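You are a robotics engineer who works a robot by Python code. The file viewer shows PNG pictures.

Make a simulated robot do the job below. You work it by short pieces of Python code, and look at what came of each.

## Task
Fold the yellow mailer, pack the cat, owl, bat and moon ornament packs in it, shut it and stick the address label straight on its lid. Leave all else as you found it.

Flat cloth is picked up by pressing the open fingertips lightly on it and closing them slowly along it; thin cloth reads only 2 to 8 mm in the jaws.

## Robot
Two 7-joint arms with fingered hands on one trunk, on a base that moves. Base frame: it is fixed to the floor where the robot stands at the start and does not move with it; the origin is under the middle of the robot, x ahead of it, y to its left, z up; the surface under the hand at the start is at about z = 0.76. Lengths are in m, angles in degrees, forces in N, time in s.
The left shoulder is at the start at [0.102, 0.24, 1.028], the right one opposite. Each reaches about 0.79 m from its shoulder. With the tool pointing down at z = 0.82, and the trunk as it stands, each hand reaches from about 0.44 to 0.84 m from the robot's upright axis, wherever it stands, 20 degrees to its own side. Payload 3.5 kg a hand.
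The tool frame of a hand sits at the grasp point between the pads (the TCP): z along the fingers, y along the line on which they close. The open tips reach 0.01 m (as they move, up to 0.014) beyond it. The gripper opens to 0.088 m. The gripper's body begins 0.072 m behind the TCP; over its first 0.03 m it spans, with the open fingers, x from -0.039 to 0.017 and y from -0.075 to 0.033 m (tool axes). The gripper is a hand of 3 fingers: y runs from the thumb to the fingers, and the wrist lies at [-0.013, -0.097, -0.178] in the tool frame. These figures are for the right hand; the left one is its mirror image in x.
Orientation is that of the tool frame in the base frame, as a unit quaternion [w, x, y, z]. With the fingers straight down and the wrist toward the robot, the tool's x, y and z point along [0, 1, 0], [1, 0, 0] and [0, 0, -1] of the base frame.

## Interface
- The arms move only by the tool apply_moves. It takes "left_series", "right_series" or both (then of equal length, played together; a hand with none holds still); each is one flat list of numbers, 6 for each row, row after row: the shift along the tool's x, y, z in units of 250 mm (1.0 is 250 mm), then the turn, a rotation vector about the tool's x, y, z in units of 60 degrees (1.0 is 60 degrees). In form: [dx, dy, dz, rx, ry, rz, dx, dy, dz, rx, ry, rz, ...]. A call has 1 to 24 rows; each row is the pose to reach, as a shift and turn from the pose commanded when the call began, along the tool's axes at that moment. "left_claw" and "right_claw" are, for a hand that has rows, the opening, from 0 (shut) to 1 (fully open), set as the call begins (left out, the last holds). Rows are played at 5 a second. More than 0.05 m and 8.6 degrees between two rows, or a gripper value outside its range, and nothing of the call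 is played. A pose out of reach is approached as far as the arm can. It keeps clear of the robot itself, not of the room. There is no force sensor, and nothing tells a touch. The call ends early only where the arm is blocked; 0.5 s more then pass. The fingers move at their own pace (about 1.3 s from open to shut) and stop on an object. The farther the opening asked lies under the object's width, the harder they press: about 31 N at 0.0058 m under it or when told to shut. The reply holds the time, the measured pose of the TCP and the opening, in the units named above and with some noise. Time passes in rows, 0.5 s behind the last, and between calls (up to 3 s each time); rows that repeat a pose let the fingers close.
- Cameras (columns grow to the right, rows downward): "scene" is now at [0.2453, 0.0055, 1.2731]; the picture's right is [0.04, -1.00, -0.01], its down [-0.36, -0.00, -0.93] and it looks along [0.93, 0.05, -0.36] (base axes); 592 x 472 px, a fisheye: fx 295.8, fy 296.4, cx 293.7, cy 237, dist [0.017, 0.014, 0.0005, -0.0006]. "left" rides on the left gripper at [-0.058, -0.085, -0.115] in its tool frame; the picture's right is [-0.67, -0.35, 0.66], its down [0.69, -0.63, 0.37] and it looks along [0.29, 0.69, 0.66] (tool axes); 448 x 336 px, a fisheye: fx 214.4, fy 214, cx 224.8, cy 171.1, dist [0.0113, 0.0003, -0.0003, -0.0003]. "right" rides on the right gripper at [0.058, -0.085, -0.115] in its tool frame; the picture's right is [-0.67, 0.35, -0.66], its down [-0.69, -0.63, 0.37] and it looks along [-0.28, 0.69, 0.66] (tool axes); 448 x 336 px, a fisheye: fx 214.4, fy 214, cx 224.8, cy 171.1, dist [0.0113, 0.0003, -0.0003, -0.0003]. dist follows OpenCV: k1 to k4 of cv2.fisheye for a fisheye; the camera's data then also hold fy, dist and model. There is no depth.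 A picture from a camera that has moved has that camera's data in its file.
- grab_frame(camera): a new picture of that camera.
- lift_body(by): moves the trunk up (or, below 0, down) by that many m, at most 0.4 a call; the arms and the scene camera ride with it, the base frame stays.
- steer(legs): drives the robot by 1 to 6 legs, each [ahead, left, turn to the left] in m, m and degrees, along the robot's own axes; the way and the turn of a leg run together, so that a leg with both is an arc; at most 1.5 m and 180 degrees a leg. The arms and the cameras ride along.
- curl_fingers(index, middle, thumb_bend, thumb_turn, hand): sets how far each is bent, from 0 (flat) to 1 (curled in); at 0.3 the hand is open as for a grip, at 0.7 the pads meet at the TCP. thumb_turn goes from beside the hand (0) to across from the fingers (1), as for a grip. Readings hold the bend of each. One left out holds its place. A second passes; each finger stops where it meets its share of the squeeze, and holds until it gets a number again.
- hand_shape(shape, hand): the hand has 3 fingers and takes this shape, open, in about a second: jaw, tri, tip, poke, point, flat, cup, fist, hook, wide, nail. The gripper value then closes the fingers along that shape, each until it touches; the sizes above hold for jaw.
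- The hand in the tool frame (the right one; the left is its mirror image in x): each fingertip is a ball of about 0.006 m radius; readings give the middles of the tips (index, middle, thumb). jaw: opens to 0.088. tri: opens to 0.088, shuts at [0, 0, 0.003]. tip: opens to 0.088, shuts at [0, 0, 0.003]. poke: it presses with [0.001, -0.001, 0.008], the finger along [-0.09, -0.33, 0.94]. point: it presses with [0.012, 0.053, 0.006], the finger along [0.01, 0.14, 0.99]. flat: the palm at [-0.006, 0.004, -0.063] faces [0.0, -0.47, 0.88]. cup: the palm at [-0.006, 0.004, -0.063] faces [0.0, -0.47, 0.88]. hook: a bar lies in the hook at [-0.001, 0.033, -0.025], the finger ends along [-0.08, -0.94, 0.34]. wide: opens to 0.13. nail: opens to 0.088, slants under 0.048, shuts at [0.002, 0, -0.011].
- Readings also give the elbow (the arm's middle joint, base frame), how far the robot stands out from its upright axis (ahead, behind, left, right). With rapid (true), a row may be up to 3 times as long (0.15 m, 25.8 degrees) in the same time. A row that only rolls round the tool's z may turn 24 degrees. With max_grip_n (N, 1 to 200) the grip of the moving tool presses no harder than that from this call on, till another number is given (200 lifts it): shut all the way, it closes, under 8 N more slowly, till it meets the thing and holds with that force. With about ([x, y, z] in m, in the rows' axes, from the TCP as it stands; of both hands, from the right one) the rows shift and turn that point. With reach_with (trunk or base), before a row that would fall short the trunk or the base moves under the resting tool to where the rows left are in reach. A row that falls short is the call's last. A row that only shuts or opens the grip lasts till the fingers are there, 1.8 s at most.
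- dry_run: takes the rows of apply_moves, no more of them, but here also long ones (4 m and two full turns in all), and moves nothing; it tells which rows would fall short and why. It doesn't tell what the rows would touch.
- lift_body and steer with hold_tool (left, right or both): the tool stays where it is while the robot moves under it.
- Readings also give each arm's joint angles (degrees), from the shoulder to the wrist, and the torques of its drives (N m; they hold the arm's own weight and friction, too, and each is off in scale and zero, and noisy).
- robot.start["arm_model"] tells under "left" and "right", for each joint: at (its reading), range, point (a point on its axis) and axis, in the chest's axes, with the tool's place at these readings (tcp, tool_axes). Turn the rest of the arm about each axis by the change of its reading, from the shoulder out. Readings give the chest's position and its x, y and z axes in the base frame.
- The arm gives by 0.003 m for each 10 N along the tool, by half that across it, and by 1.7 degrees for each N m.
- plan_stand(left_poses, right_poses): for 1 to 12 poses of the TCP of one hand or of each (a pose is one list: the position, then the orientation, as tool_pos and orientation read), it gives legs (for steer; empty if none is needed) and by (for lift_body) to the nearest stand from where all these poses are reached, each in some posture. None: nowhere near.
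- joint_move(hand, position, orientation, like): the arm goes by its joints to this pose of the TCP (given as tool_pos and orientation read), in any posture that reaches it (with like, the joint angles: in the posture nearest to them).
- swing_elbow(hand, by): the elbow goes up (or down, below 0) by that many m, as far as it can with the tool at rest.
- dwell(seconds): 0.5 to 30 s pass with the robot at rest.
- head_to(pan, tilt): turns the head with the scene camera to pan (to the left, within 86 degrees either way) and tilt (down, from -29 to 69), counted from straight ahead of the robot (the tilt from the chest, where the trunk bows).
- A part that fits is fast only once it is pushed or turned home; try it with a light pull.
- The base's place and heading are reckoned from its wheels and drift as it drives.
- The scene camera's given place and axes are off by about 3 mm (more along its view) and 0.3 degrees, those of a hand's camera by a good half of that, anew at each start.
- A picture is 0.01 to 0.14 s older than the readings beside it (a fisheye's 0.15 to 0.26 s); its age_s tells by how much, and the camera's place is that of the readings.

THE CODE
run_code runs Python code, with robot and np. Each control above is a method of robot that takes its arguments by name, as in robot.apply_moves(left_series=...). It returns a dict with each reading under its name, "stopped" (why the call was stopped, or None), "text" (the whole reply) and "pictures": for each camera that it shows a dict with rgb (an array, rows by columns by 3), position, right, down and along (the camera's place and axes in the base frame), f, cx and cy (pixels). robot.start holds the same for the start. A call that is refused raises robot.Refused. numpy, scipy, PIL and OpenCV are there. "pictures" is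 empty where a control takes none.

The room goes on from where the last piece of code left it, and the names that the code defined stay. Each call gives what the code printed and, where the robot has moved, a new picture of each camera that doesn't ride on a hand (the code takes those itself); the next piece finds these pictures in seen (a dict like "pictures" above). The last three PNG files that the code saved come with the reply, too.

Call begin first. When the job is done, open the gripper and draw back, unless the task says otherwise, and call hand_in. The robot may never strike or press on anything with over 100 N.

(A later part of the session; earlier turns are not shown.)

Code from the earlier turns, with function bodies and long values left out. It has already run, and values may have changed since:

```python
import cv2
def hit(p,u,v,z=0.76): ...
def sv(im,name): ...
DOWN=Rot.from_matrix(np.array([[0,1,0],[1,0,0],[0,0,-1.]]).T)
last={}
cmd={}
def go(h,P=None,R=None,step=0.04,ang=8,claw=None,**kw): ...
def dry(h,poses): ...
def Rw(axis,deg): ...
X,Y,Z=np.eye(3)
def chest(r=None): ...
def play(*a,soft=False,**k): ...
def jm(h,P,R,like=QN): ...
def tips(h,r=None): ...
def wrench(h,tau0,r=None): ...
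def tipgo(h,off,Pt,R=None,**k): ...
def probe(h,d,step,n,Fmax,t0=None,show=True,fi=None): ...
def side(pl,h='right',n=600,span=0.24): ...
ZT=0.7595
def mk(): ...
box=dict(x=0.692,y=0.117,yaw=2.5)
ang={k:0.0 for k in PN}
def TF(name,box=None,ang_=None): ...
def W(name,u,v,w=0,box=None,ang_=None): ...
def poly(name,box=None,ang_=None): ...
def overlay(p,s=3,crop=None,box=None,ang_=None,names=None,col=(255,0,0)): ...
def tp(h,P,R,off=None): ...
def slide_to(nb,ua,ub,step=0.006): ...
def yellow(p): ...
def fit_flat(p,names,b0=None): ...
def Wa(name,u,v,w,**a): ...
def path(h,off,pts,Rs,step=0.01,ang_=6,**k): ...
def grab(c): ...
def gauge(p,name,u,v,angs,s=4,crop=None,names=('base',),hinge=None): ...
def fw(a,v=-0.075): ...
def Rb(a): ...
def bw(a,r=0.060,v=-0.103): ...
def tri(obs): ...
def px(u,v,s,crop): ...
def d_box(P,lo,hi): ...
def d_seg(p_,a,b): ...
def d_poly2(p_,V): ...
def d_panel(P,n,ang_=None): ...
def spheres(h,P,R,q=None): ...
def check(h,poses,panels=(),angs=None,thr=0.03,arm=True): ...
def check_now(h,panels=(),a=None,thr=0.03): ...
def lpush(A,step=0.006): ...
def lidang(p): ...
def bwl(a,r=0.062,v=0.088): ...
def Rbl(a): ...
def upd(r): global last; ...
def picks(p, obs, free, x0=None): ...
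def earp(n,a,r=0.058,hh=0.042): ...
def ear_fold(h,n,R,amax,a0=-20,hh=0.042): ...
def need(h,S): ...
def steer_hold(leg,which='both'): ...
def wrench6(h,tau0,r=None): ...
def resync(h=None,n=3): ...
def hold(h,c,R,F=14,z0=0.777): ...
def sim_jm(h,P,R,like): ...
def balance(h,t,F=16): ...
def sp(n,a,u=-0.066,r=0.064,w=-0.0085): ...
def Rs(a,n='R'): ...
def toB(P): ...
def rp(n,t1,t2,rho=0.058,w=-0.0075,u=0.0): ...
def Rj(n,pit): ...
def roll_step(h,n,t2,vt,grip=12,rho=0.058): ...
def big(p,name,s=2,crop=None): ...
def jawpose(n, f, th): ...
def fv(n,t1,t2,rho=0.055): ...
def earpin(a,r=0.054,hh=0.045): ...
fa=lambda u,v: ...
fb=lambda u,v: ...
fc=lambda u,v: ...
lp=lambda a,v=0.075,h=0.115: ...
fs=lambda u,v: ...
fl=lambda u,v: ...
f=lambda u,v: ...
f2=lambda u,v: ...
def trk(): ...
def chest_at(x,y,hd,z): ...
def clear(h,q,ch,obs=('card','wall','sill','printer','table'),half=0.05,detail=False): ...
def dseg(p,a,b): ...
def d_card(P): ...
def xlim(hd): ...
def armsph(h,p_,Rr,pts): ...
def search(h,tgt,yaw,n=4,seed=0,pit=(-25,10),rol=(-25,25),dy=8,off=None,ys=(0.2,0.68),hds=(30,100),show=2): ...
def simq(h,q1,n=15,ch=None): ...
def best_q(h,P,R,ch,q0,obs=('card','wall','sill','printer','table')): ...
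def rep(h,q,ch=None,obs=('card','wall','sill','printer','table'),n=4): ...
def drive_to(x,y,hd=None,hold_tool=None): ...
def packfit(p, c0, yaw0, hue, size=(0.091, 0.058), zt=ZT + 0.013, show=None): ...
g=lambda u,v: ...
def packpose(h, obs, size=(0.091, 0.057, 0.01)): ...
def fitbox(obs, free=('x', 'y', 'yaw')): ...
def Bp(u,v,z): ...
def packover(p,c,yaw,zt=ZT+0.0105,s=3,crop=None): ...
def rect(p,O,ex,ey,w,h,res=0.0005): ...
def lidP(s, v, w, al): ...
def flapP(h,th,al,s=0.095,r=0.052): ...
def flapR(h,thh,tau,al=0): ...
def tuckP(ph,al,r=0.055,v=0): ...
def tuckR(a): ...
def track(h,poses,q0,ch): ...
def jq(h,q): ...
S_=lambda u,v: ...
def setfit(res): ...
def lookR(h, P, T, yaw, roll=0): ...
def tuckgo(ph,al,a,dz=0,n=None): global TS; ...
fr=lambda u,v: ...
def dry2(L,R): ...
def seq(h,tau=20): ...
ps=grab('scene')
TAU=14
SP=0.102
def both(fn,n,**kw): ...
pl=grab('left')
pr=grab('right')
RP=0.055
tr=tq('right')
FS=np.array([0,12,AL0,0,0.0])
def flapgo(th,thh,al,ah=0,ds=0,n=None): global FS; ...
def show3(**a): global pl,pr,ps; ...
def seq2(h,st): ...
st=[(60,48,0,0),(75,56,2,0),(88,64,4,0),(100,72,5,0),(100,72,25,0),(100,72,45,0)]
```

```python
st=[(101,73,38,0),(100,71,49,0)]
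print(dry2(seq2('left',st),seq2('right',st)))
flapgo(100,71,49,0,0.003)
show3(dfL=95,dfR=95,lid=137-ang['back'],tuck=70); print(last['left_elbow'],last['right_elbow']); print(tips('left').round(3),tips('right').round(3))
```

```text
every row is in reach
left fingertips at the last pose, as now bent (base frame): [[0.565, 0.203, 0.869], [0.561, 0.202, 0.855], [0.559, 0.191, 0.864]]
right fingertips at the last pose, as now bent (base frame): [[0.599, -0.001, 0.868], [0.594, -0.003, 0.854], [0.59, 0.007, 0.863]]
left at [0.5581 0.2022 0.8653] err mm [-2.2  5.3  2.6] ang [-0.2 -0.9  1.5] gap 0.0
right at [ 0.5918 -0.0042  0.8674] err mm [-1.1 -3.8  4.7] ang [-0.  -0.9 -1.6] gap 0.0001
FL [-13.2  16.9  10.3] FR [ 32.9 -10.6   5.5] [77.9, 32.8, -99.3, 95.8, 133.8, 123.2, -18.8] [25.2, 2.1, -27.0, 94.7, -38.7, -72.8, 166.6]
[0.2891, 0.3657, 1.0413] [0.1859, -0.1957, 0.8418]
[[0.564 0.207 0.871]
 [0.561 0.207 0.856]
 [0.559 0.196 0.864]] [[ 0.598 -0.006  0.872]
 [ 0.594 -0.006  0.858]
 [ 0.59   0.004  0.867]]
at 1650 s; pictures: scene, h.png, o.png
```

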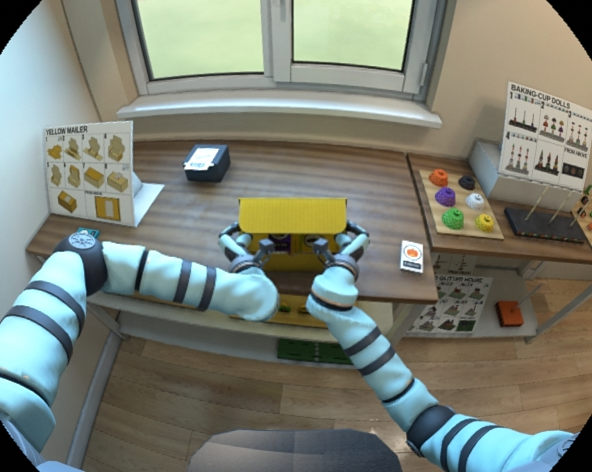

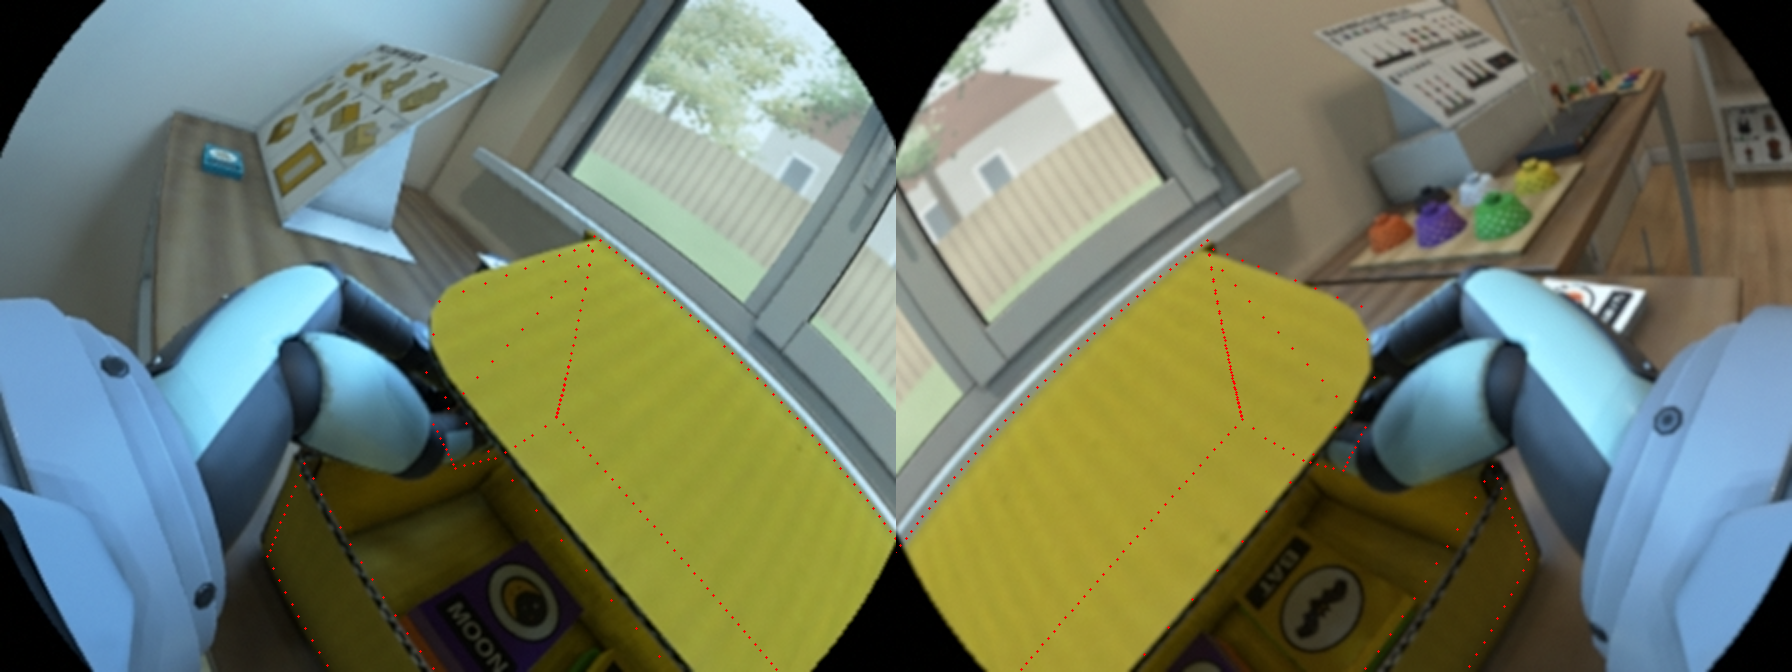

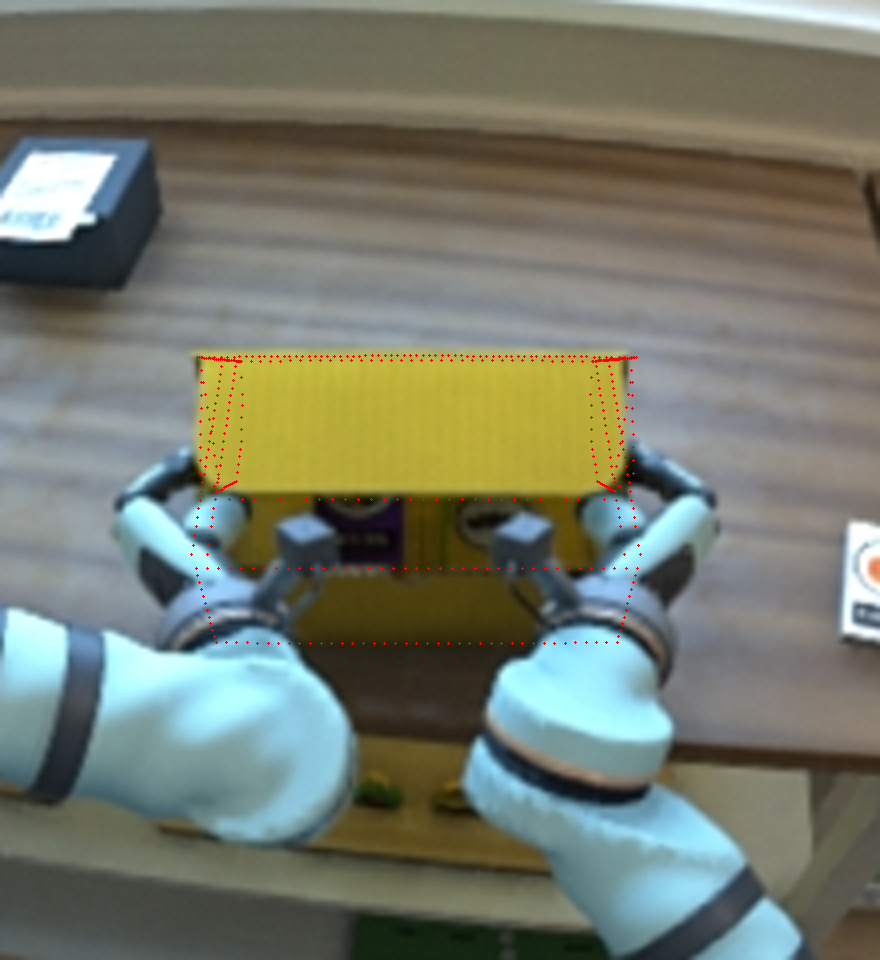

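```python
flapgo(92,70,52,0,0.002)
play(L=[cmd['left']]*3,lc=0.28)
R_=cmd['left'][1]; go('left',cmd['left'][0]-R_.apply([0,0,0.04]),step=0.012)
eu=Rw(Z,box['yaw']).apply(X); ev=Rw(Z,box['yaw']).apply(Y)
go('left',cmd['left'][0]+0.09*ev+[0,0,0.01],flapR('left',50,20),step=0.02); print(last['left_joint angles'])
show3(dfL=90,dfR=90,lid=140-ang['back'],tuck=70); print(wrench('right',tr))
```

```text
left at [0.5547 0.2078 0.8603] err mm [-2.   3.8  3.4] ang [ 0.1 -0.7  0.9] gap 0.0
right at [ 0.5891 -0.0111  0.8607] err mm [-2.7 -2.8  3.8] ang [ 0.1 -0.9 -1. ] gap 0.0001
FL [-11.6  13.    9.7] FR [29.8 -8.1  4.2] [76.8, 34.7, -99.6, 97.2, 132.9, 120.7, -17.6] [24.0, 4.0, -27.1, 95.9, -37.8, -70.6, 165.9]
left at [0.5551 0.2061 0.8582] err mm [-1.6  2.1  1.3] ang [ 0.1 -0.1 -0.1] gap 0.0268
left at [0.5172 0.2123 0.8678] err mm [-1.3  1.2  1.2] ang [ 0.  -0.  -0.3] gap 0.0265
left at [0.5035 0.2991 0.8802] err mm [-0.4 -0.8  3.6] ang [-0.3 -0.2  0. ] gap 0.025
[76.7, 66.8, -105.0, 118.3, 135.7, 81.9, -2.0]
[31.5274505  -0.50291772  1.09318002]
at 1657 s; pictures: scene, h.png, o.png
```

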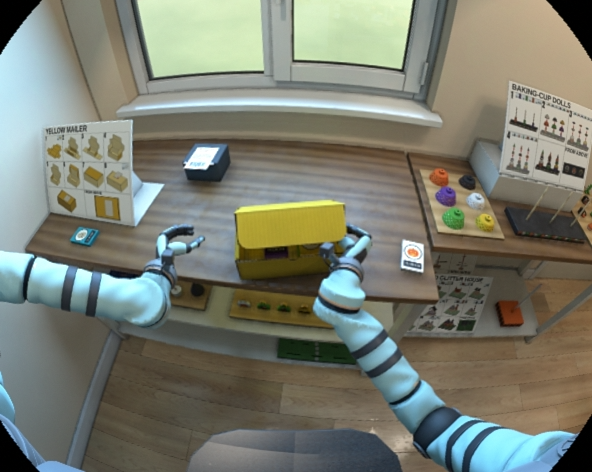

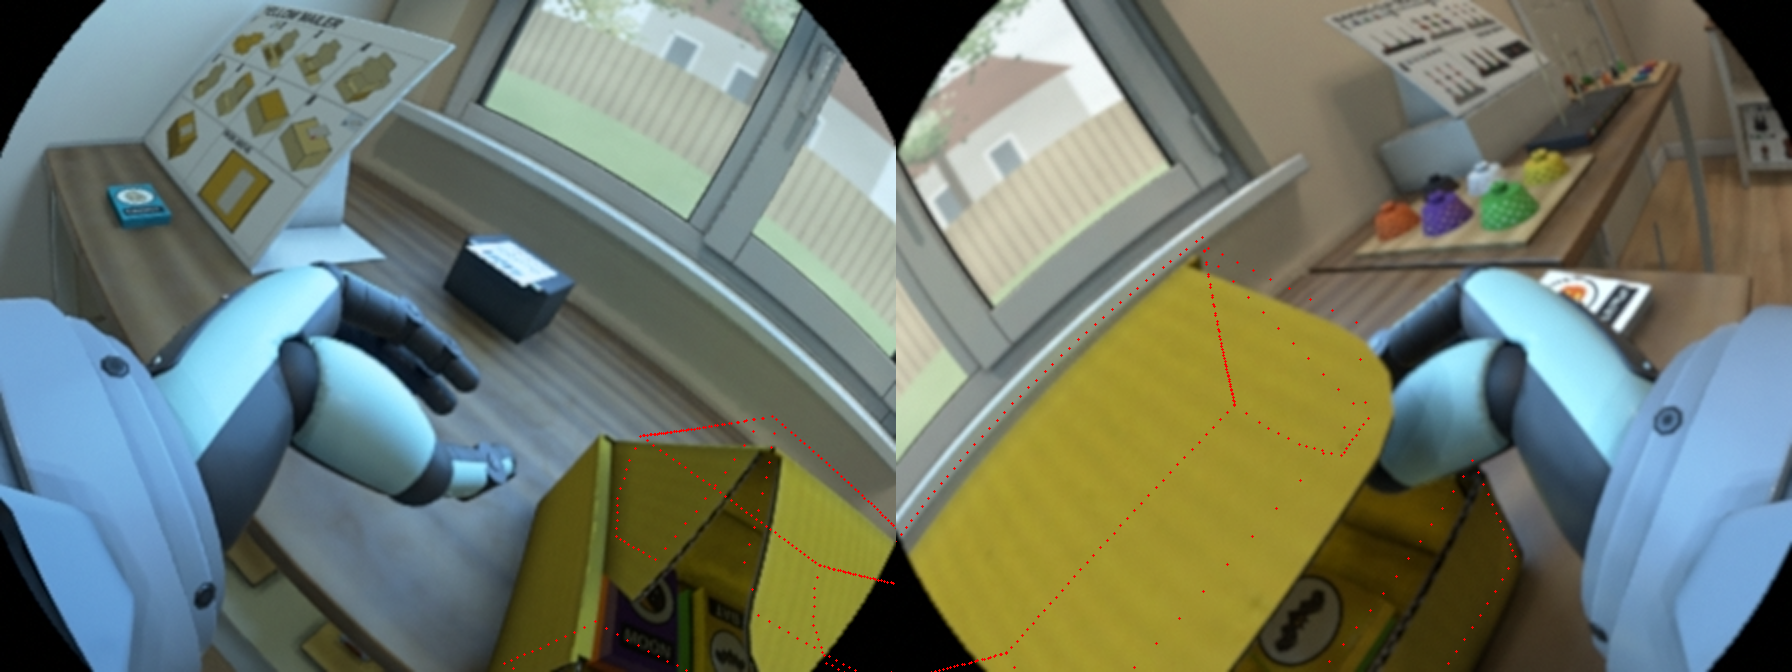

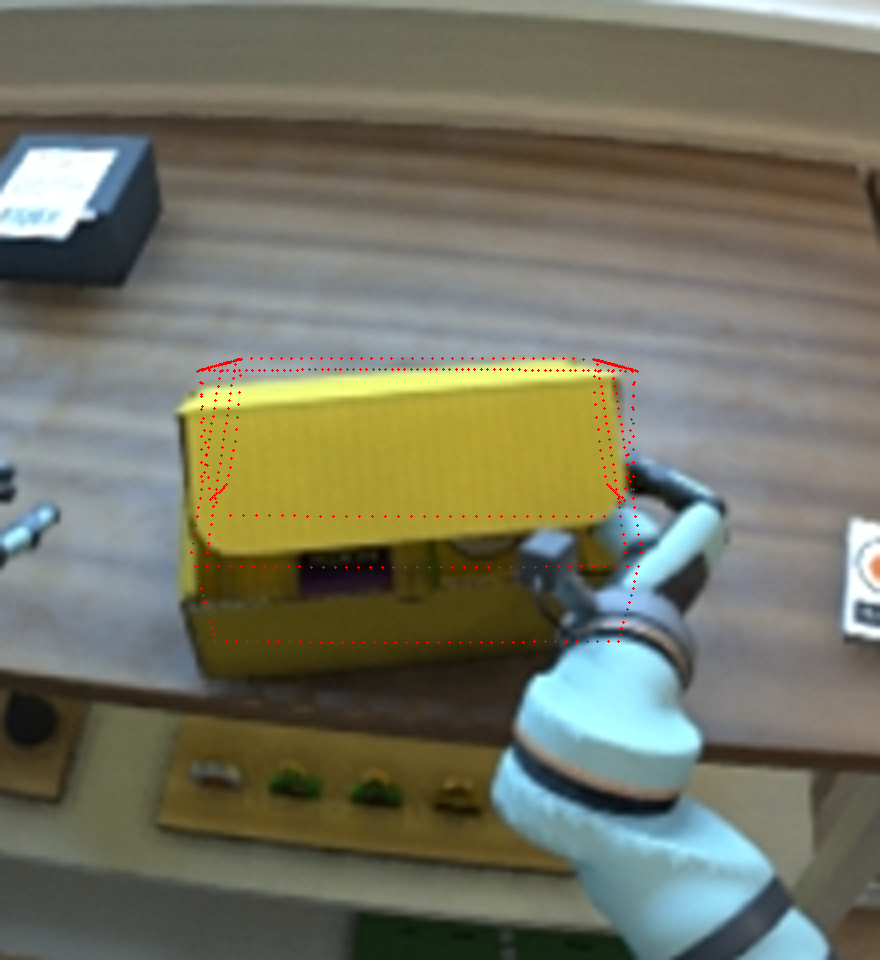

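```python
ang.update(dfL=90,dfR=90,lid=140-ang['back'],tuck=70)
obs=[('front',-0.1547,0.119,S_(181,603),ps),('base',-0.078,0.120,S_(205,677),ps),('lid',0.3047,0.1095,S_(178,410),ps),('lid',0.3047,-0.1095,S_(618,378),ps),('tuck',0.3777,0.09,S_(222,555),ps),('tuck',0.3777,-0.09,S_(585,526),ps),
('back',0.1547,0.118,f2(603,437),pl),('lid',0.3047,0.1095,f2(775,450),pl),('front',-0.1547,0.119,f2(580,657),pl),('base',0.078,0.121,f2(528,515),pl),('dfL',0.2747,0.179,f2(640,602),pl),
('lid',0.3047,-0.1095,fr(1200,258),pr),('front',-0.1547,-0.119,fr(1478,472),pr),('base',-0.078,-0.121,fr(1520,567),pr)]
res,e=picks(ps,obs,['x','y','yaw','lid','tuck','dfL']); print(res,e); setfit(res); AL=ang['back']+ang['lid']-90; print(AL)
eu=Rw(Z,box['yaw']).apply(X); ev=Rw(Z,box['yaw']).apply(Y)
print('table edge',hit(ps,*S_(200,695),ZT),hit(ps,*S_(800,755),ZT),'corner',Bp(-0.078,0.12,ZT))
RT=Rw(Z,box['yaw']-85)*Rw(Y,-2)*DOWN
def lidTop(al,s=0.085,v=0.02,d=0.0): return lidP(s,v,-0.0015-0.006,al)+[0,0,0.003+d]
S=[(np.array([0.53,0.30,0.98]),Rw(Z,-45)*Rw(Y,-20)*DOWN),(lidTop(AL,d=0.07),RT),(lidTop(AL),RT),(lidTop(72),RT)]
print(dry('left',S)['text']); track('left',S,last['left_joint angles'],chest()); check('left',S[1:3],panels=('lid','tuck'),arm=False)
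```

```text
{'x': 0.5899, 'y': 0.1114, 'yaw': 14.416, 'lid': 54.0787, 'tuck': 95.1799, 'dfL': 92.4468} 6.6
51.5659
table edge [0.47366893 0.206306   0.7595    ] [ 0.48704895 -0.13488602  0.7595    ] corner [0.48448069 0.20820273 0.7595    ]
every row is in reach
left fingertips at the last pose, as now bent (base frame): [[0.587, 0.113, 0.874], [0.6, 0.117, 0.873], [0.579, 0.15, 0.873]]
   [ 69  73 -57  94 127 -42 -23] 0.000 elb [0.16 0.52 1.12] wr [0.43 0.42 1.11]
   [ 87  30 -52  51 125 -85 -23] 0.000 elb [0.31 0.33 1.11] wr [0.58 0.24 1.14]
   [ 79  25 -44  48 114 -84 -28] 0.000 elb [0.31 0.32 1.06] wr [0.58 0.24 1.07]
   [ 73  24 -41  55 108 -83 -25] 0.000 elb [0.3  0.33 1.03] wr [0.56 0.23 1.05]
0 [  77.   67. -105.  118.  136.   82.   -2.]  []
1 [  77.   67. -105.  118.  136.   82.   -2.]  []
at 1657 s; pictures: scene
```

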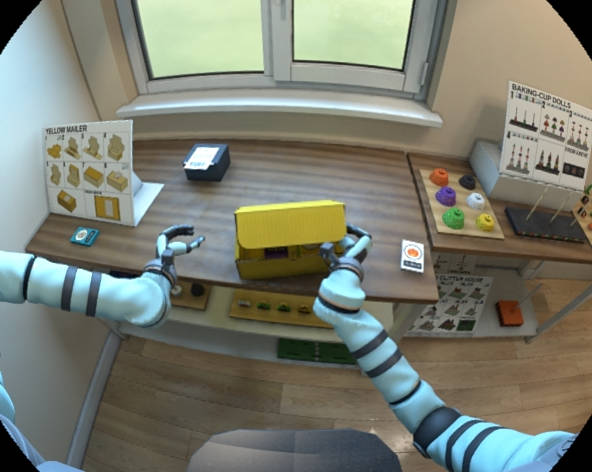

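```python
ang['tuck']=70
res,e=picks(ps,[o for o in obs if o[0]!='tuck'],['x','y','yaw','lid','dfL']); print(res,e); setfit(res); AL=ang['back']+ang['lid']-90; print(AL)
go('left',[0.51,0.32,0.97],flapR('left',35,45),step=0.03,claw=0.9)
go('left',[0.56,0.26,1.0],Rw(Z,-55)*Rw(Y,-15)*DOWN,step=0.03); print(last['left_joint angles'])
go('left',lidTop(AL,d=0.04),RT,step=0.025); print(last['left_joint angles'])
show3()
```

```text
{'x': 0.59, 'y': 0.1113, 'yaw': 14.4104, 'lid': 54.0978, 'dfL': 92.3932} 6.6
51.58500000000001
EXTRA {'left hand out of reach, approached as far as the arm can': 'row 4 (row 4: joint 3, 5 at its end (1 is at the shoulder); short by 0.026 m and 7.0 degrees)'}
STOPPED None
left at [0.5054 0.3164 0.9465] err mm [ -4.6  -3.6 -23.5] ang [-3.8 -5.6  2.1] gap 0.0776
Traceback (most recent call last):
  File "code265", line 3, in <module>
    go('left',[0.51,0.32,0.97],flapR('left',35,45),step=0.03,claw=0.9)
    ~~^^^^^^^^^^^^^^^^^^^^^^^^^^^^^^^^^^^^^^^^^^^^^^^^^^^^^^^^^^^^^^^^
  File "code3", line 58, in go
    return play(L=S,lc=claw,**kw) if h=='left' else play(R=S,rc=claw,**kw)
           ~~~~^^^^^^^^^^^^^^^^^^
  File "code17", line 5, in play
    if not ok and not soft: raise Fail('move failed')
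                            ^^^^^^^^^^^^^^^^^^^^^^^^^
Fail: move failed
at 1658 s; pictures: scene
```

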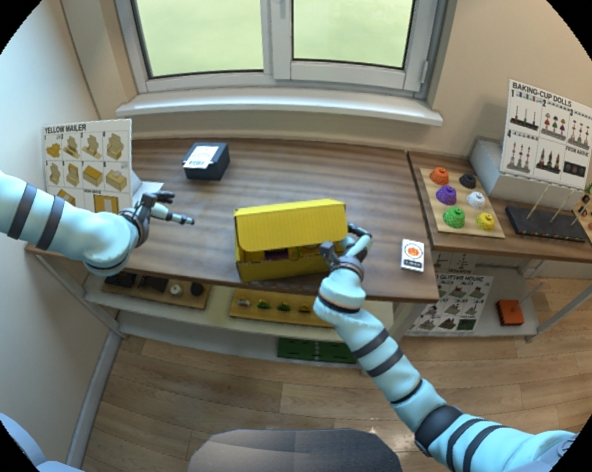

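```python
print(last['left_joint angles'])
Pn=np.array([0.53,0.32,1.02]); Rn=Rw(Z,-50)*Rw(Y,-20)*DOWN
q=sim_jm('left',Pn,Rn,[69,60,-55,90,115,-50,-10]); simq('left',q)
```

```text
[126.2, 65.1, -147.0, 123.6, 163.7, 57.6, 8.3]
target [ 66.  71. -44.  88. 134. -59. -24.] 0.0
worst (np.float64(0.03844483167873672), 'tipT', 'tuck', np.float64(0.14))
worst (np.float64(0.03844483167873672), 'tipT', 'tuck', np.float64(0.14)) dev 0.163
at 1658 s; pictures: none, as the robot has not moved
```

```python
for Pn,like in (([0.46,0.38,1.08],[80,70,-70,100,140,-30,-10]),([0.46,0.38,1.05],[95,75,-95,110,150,10,-20]),([0.50,0.36,1.05],[90,70,-85,100,150,-10,-20])):
    q=sim_jm('left',np.array(Pn),Rn,like); simq('left',q)
print(dry('left',[(np.array([0.49,0.36,0.95]),cmd['left'][1]),(np.array([0.52,0.38,0.97]),flapR('left',20,30))])['text'])
```

```text
target [ 73.  92. -55.  95. 157. -60. -35.] 0.0
worst (np.float64(0.0496227690829672), 'tipT', 'tuck', np.float64(0.14))
worst (np.float64(0.0496227690829672), 'tipT', 'tuck', np.float64(0.14)) dev 0.108
target [ 77.  93. -65.  96. 160. -54. -43.] 0.0
worst (np.float64(0.05008943723246134), 'tipT', 'tuck', np.float64(0.21))
worst (np.float64(0.05008943723246134), 'tipT', 'tuck', np.float64(0.21)) dev 0.083
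target [ 83.  86. -70.  90. 157. -54. -40.] 0.0
worst (np.float64(0.046410657337862204), 'tipT', 'tuck', np.float64(0.21))
worst (np.float64(0.046410657337862204), 'tipT', 'tuck', np.float64(0.21)) dev 0.097
every row is in reach
left fingertips at the last pose, as now bent (base frame): [[0.561, 0.402, 0.972], [0.558, 0.408, 0.96], [0.484, 0.353, 0.969]]
at 1658 s; pictures: scene
```

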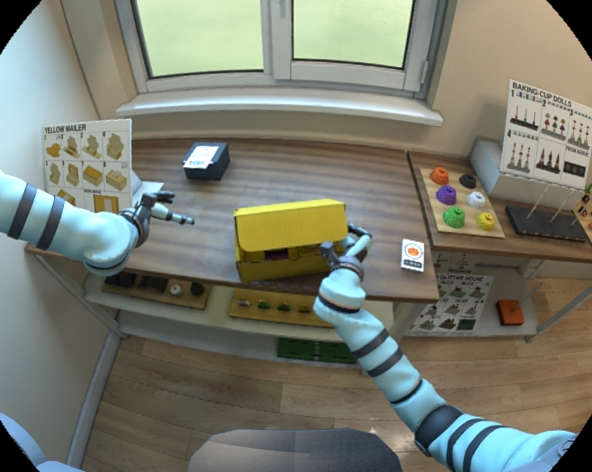

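```python
go('left',[0.49,0.36,0.95],step=0.02,verbose=False); go('left',[0.52,0.38,0.97],flapR('left',20,30),step=0.02); print(last['left_joint angles'])
Pn=np.array([0.52,0.34,1.03]); Rn=Rw(Z,-55)*Rw(Y,-25)*DOWN
q=sim_jm('left',Pn,Rn,[55,50,-30,85,110,-55,0]); simq('left',q)
```

```text
left at [0.5229 0.3803 0.9682] err mm [ 2.9  0.3 -1.8] ang [-0.1  0.1 -0.1] gap 0.0776
[97.9, 87.5, -114.9, 106.4, 130.4, 15.6, 34.5]
target [ 54.  61. -20.  83. 134. -78. -24.] 0.0
worst (np.float64(0.09032193327451188), 'tipT', 'lid', np.float64(0.43))
worst (np.float64(0.09032193327451188), 'tipT', 'lid', np.float64(0.43)) dev 0.075
at 1660 s; pictures: scene
```

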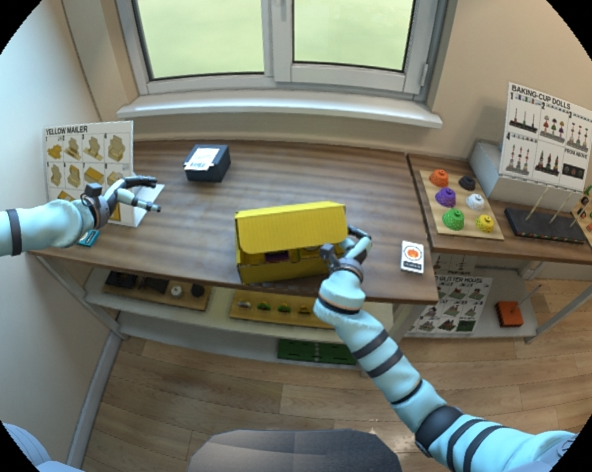

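```python
jm('left',Pn,Rn,q)
show3()
```

```text
left at [0.5195 0.3402 1.03  ] err mm [-0.5  0.2  0. ] ang [ 0.1  0.3 -0.1] gap 0.0776
[53.4, 61.5, -18.5, 84.2, 133.6, -77.9, -23.1] [0.1658, 0.5021, 1.0576]
at 1663 s; pictures: scene, h.png, o.png
```

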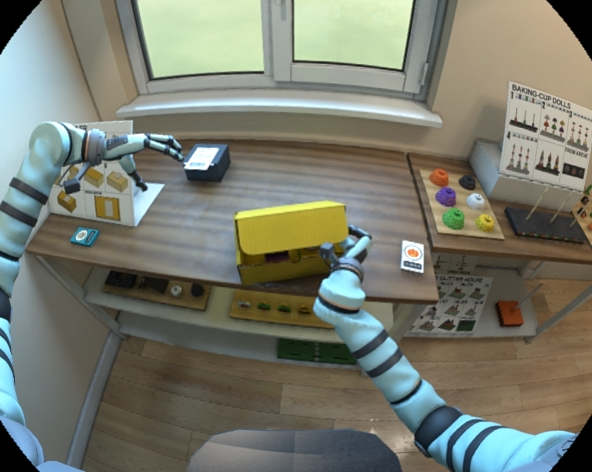

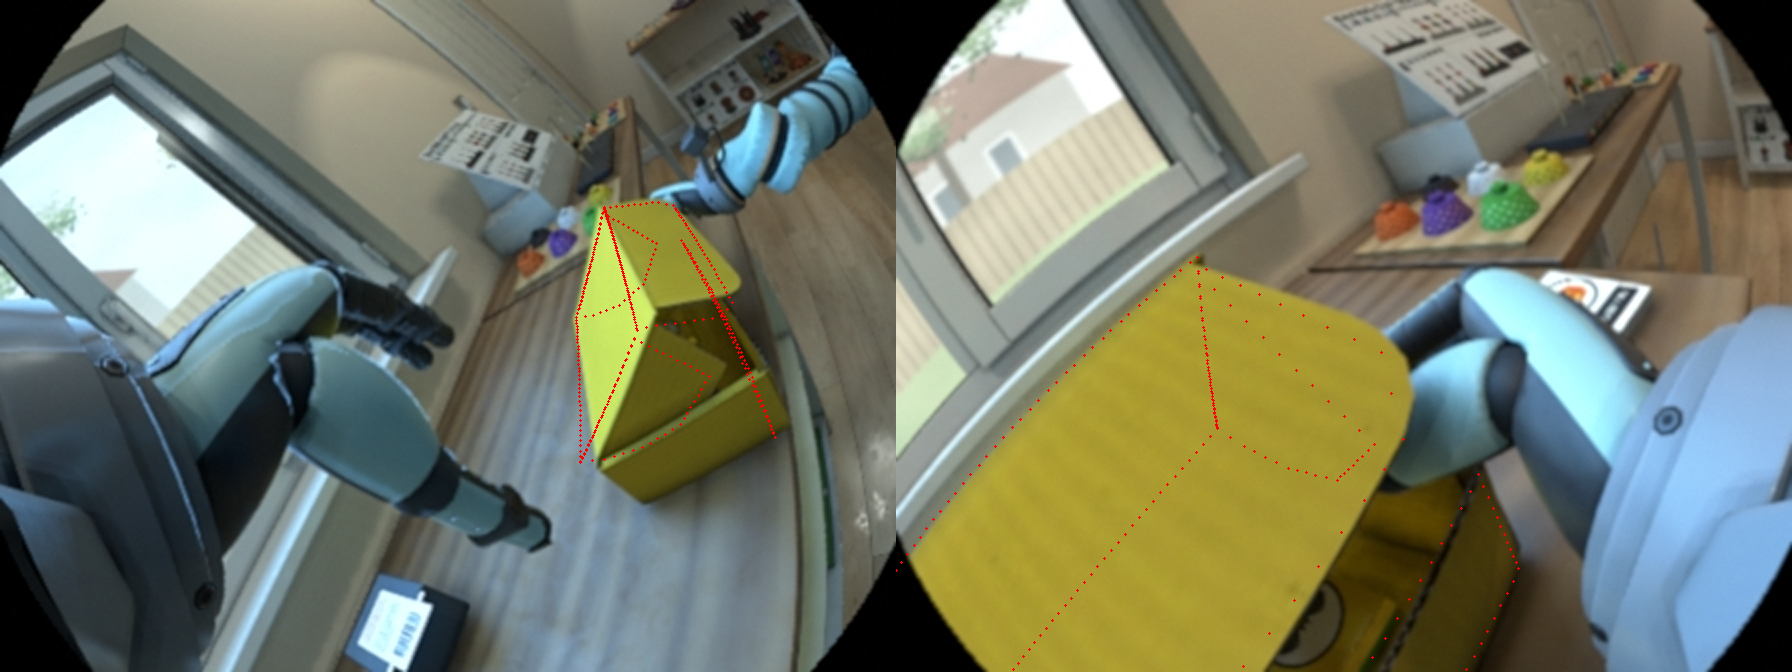

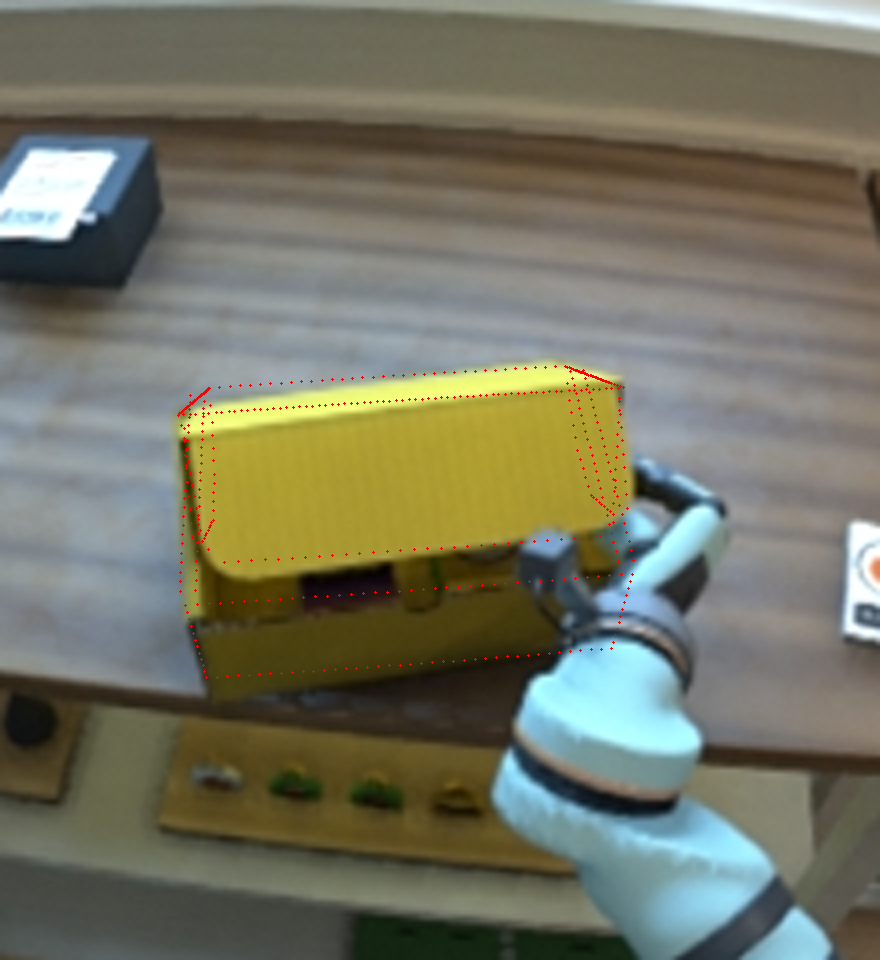

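```python
obs=[('front',-0.1547,0.119,S_(190,625),ps),('base',-0.078,0.120,S_(213,699),ps),('lid',0.3047,0.1095,S_(178,437),ps),('lid',0.3047,-0.1095,S_(622,380),ps),
('back',0.1547,0.118,f2(598,462),pl),('lid',0.3047,0.1095,f2(657,320),pl),('lid',0.3047,-0.1095,f2(603,207),pl),('front',-0.1547,0.119,f2(769,368),pl),('base',0.078,0.121,f2(645,503),pl),('base',-0.078,0.121,f2(790,422),pl),('dfL',0.2747,0.179,f2(727,366),pl),('tuck',0.3777,0.09,f2(741,281),pl),
('lid',0.3047,-0.1095,fr(1198,258),pr),('front',-0.1547,-0.119,fr(1478,472),pr),('base',-0.078,-0.121,fr(1518,563),pr)]
res,e=picks(ps,obs,['x','y','yaw','lid','dfL','tuck']); print(res,e); setfit(res); AL=ang['back']+ang['lid']-90; print(AL)
RT=Rw(Z,box['yaw']-88)*Rw(Y,-2)*DOWN
S=[(lidTop(AL,d=0.08),RT),(lidTop(AL),RT),(lidTop(72),RT)]; need('left',S)
go('left',lidTop(AL,d=0.085)+[0,0.03,0],RT,step=0.025,verbose=False)
go('left',lidTop(AL,d=0.012),RT,step=0.02); print(last['left_joint angles'])
show3()
```

```text
{'x': 0.5818, 'y': 0.1122, 'yaw': 18.5024, 'lid': 54.0769, 'dfL': 90.7428, 'tuck': 65.6643} 4.6
51.564099999999996
left at [0.5946 0.1366 0.9125] err mm [ 1.4 -0.5  0.2] ang [0.  0.  0.1] gap 0.0776
[77.4, 28.1, -44.3, 57.0, 112.9, -83.4, -21.1]
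at 1667 s; pictures: scene, h.png, o.png
```

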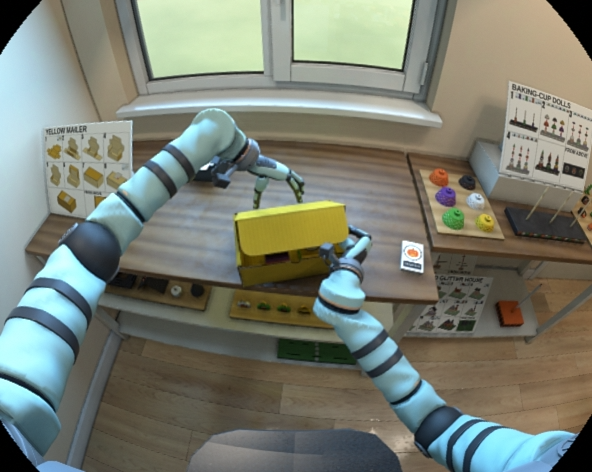

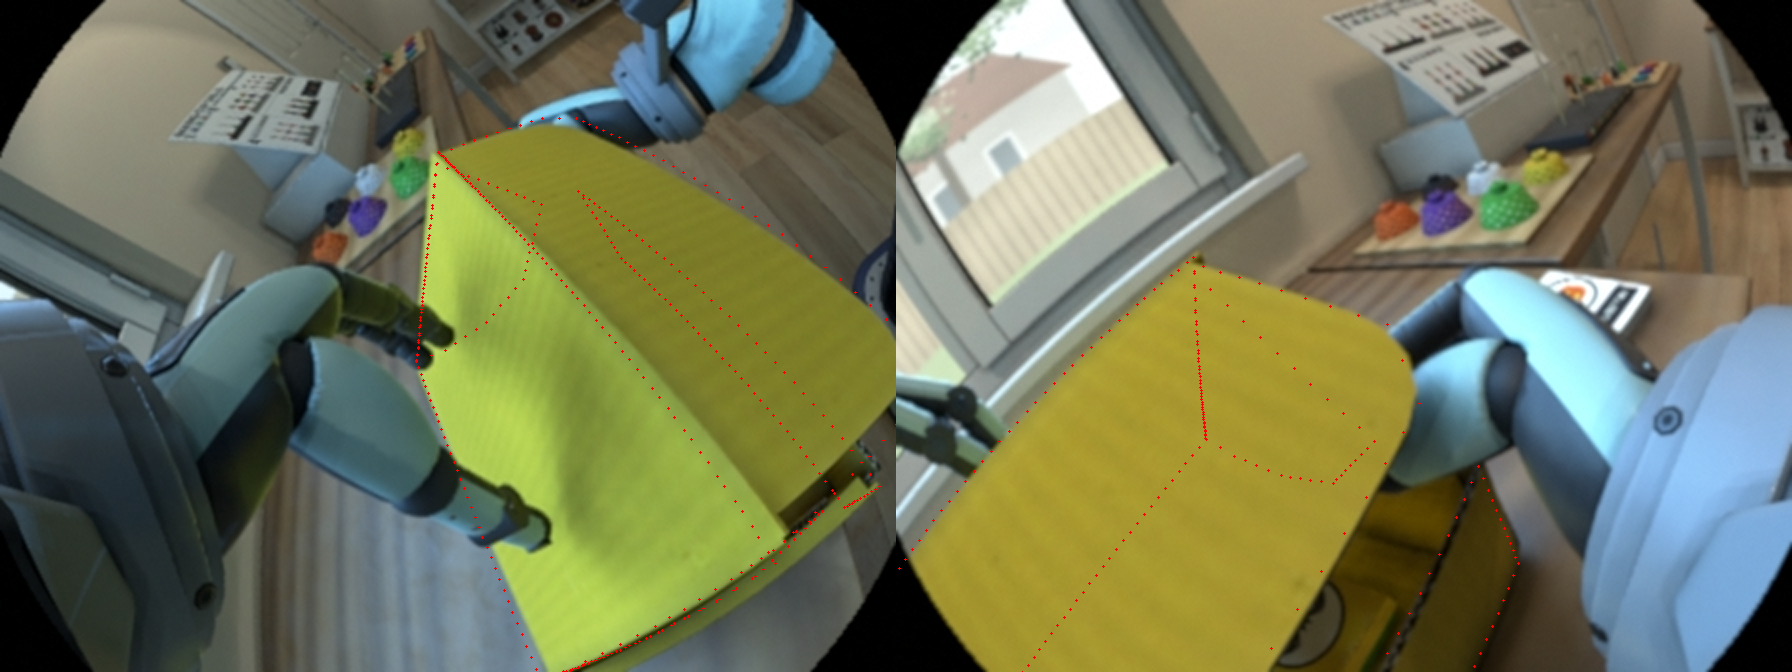

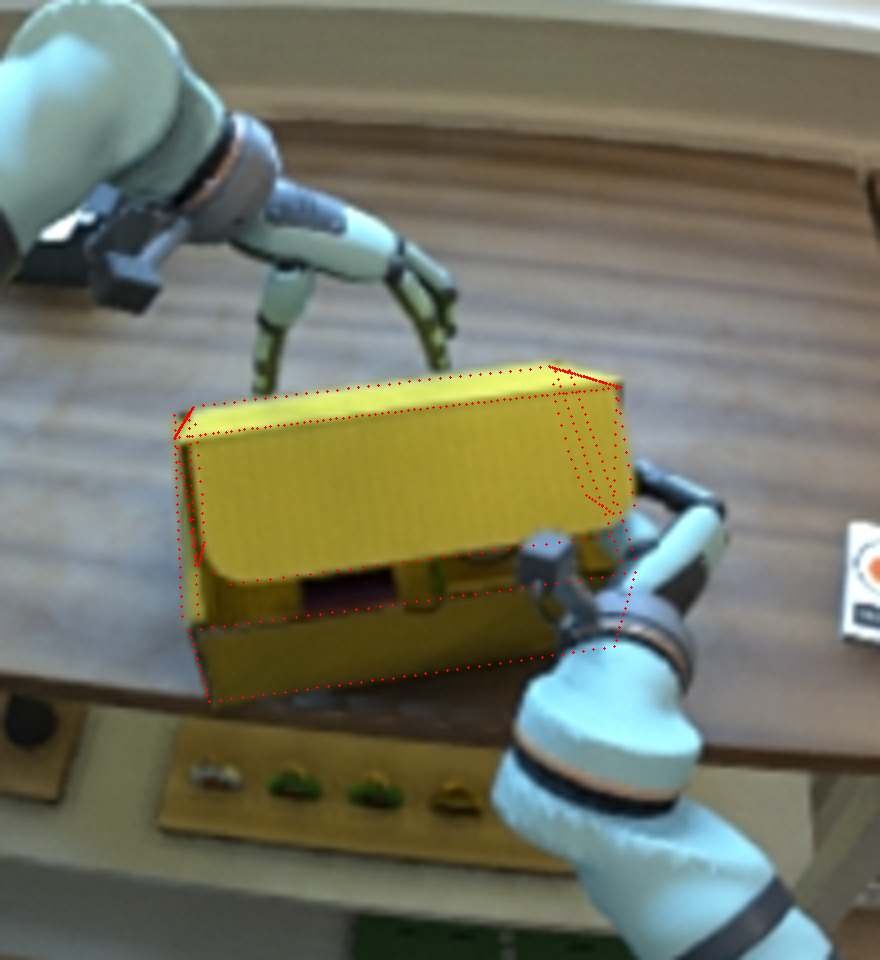

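```python
go('left',lidTop(AL,d=0.002),RT,step=0.005)
play(R=[cmd['right']]*3,rc=0.28)
R_=cmd['right'][1]; go('right',cmd['right'][0]-R_.apply([0,0,0.04]),step=0.012)
eu=Rw(Z,box['yaw']).apply(X); ev=Rw(Z,box['yaw']).apply(Y)
go('right',cmd['right'][0]-0.07*ev-0.01*eu+[0,0,0.005],Rw(Z,15)*R_,step=0.02); print(last['right_joint angles'])
show3()
```

```text
left at [0.5947 0.1371 0.9016] err mm [ 1.5  0.  -0.7] ang [-0.   0.1  0.2] gap 0.0776
right at [ 0.5902 -0.0075  0.8581] err mm [-1.6  0.8  1.2] ang [-0.   0.1 -0. ] gap 0.026
right at [ 0.5576 -0.0286  0.8654] err mm [-0.4 -1.3 -1.2] ang [-0.   0.1 -0. ] gap 0.026
right at [ 0.5715 -0.0976  0.871 ] err mm [ 0.8 -0.7 -0.6] ang [ 0.1  0.1 -0. ] gap 0.0263
[13.0, 24.1, -19.7, 113.3, -15.2, -50.9, 146.3]
at 1672 s; pictures: scene, h.png, o.png
```

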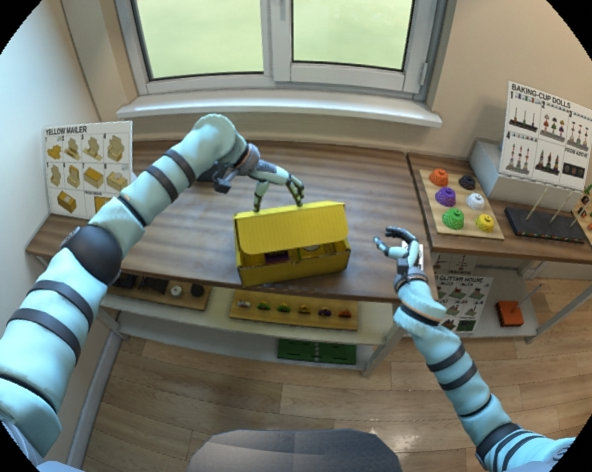

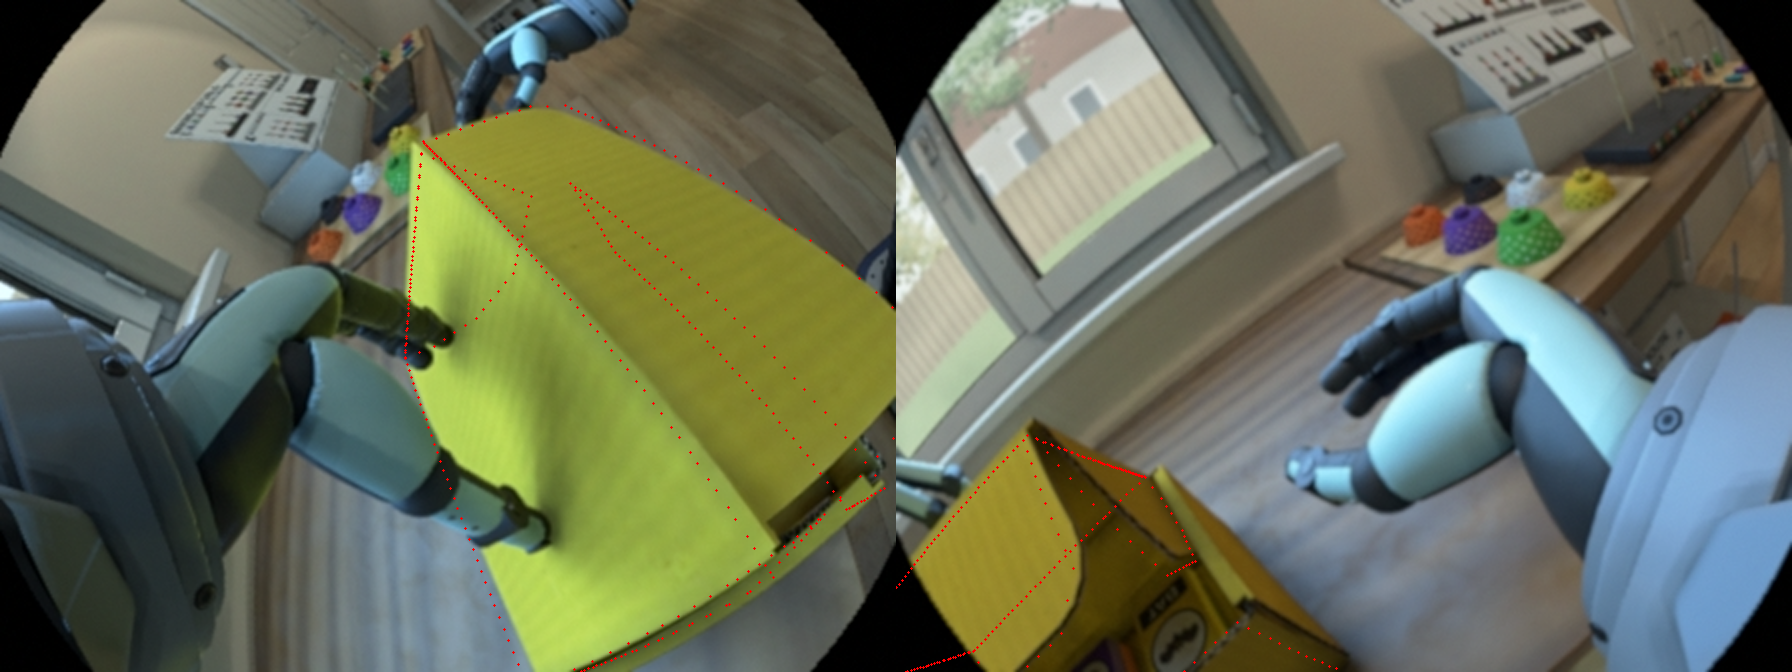

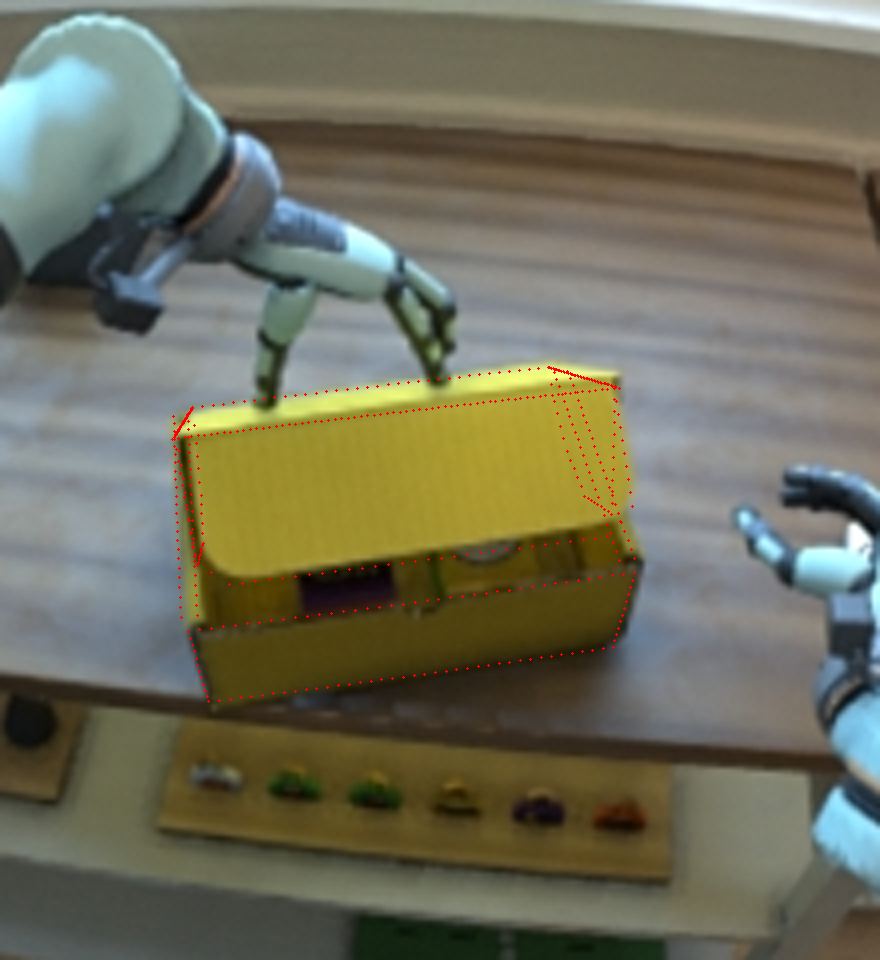

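```python
P1=lidTop(59,d=0.002); P1[:2]=cmd['left'][0][:2]*0.6+P1[:2]*0.4
go('left',P1,RT,step=0.003)
pr=grab('right'); a1=pr
go('left',P1+[0,0,0.015],RT,step=0.003)
pr=grab('right'); a2=pr
go('left',P1+[0,0,0.03],RT,step=0.003)
pr=grab('right')
sv(np.hstack([cv2.resize(q_['rgb'][160:336,0:240],None,fx=2.5,fy=2.5) for q_ in (a1,a2,pr)]),'h.png')
```

```text
left at [0.5892 0.1362 0.8946] err mm [-1.3  0.   0.8] ang [-0.   0.1  0.2] gap 0.079
left at [0.5895 0.1369 0.9093] err mm [-1.   0.7  0.5] ang [0.  0.  0.2] gap 0.0796
left at [0.5897 0.137  0.9246] err mm [-0.8  0.8  0.8] ang [0.  0.  0.2] gap 0.0796
at 1675 s; pictures: scene, h.png
```

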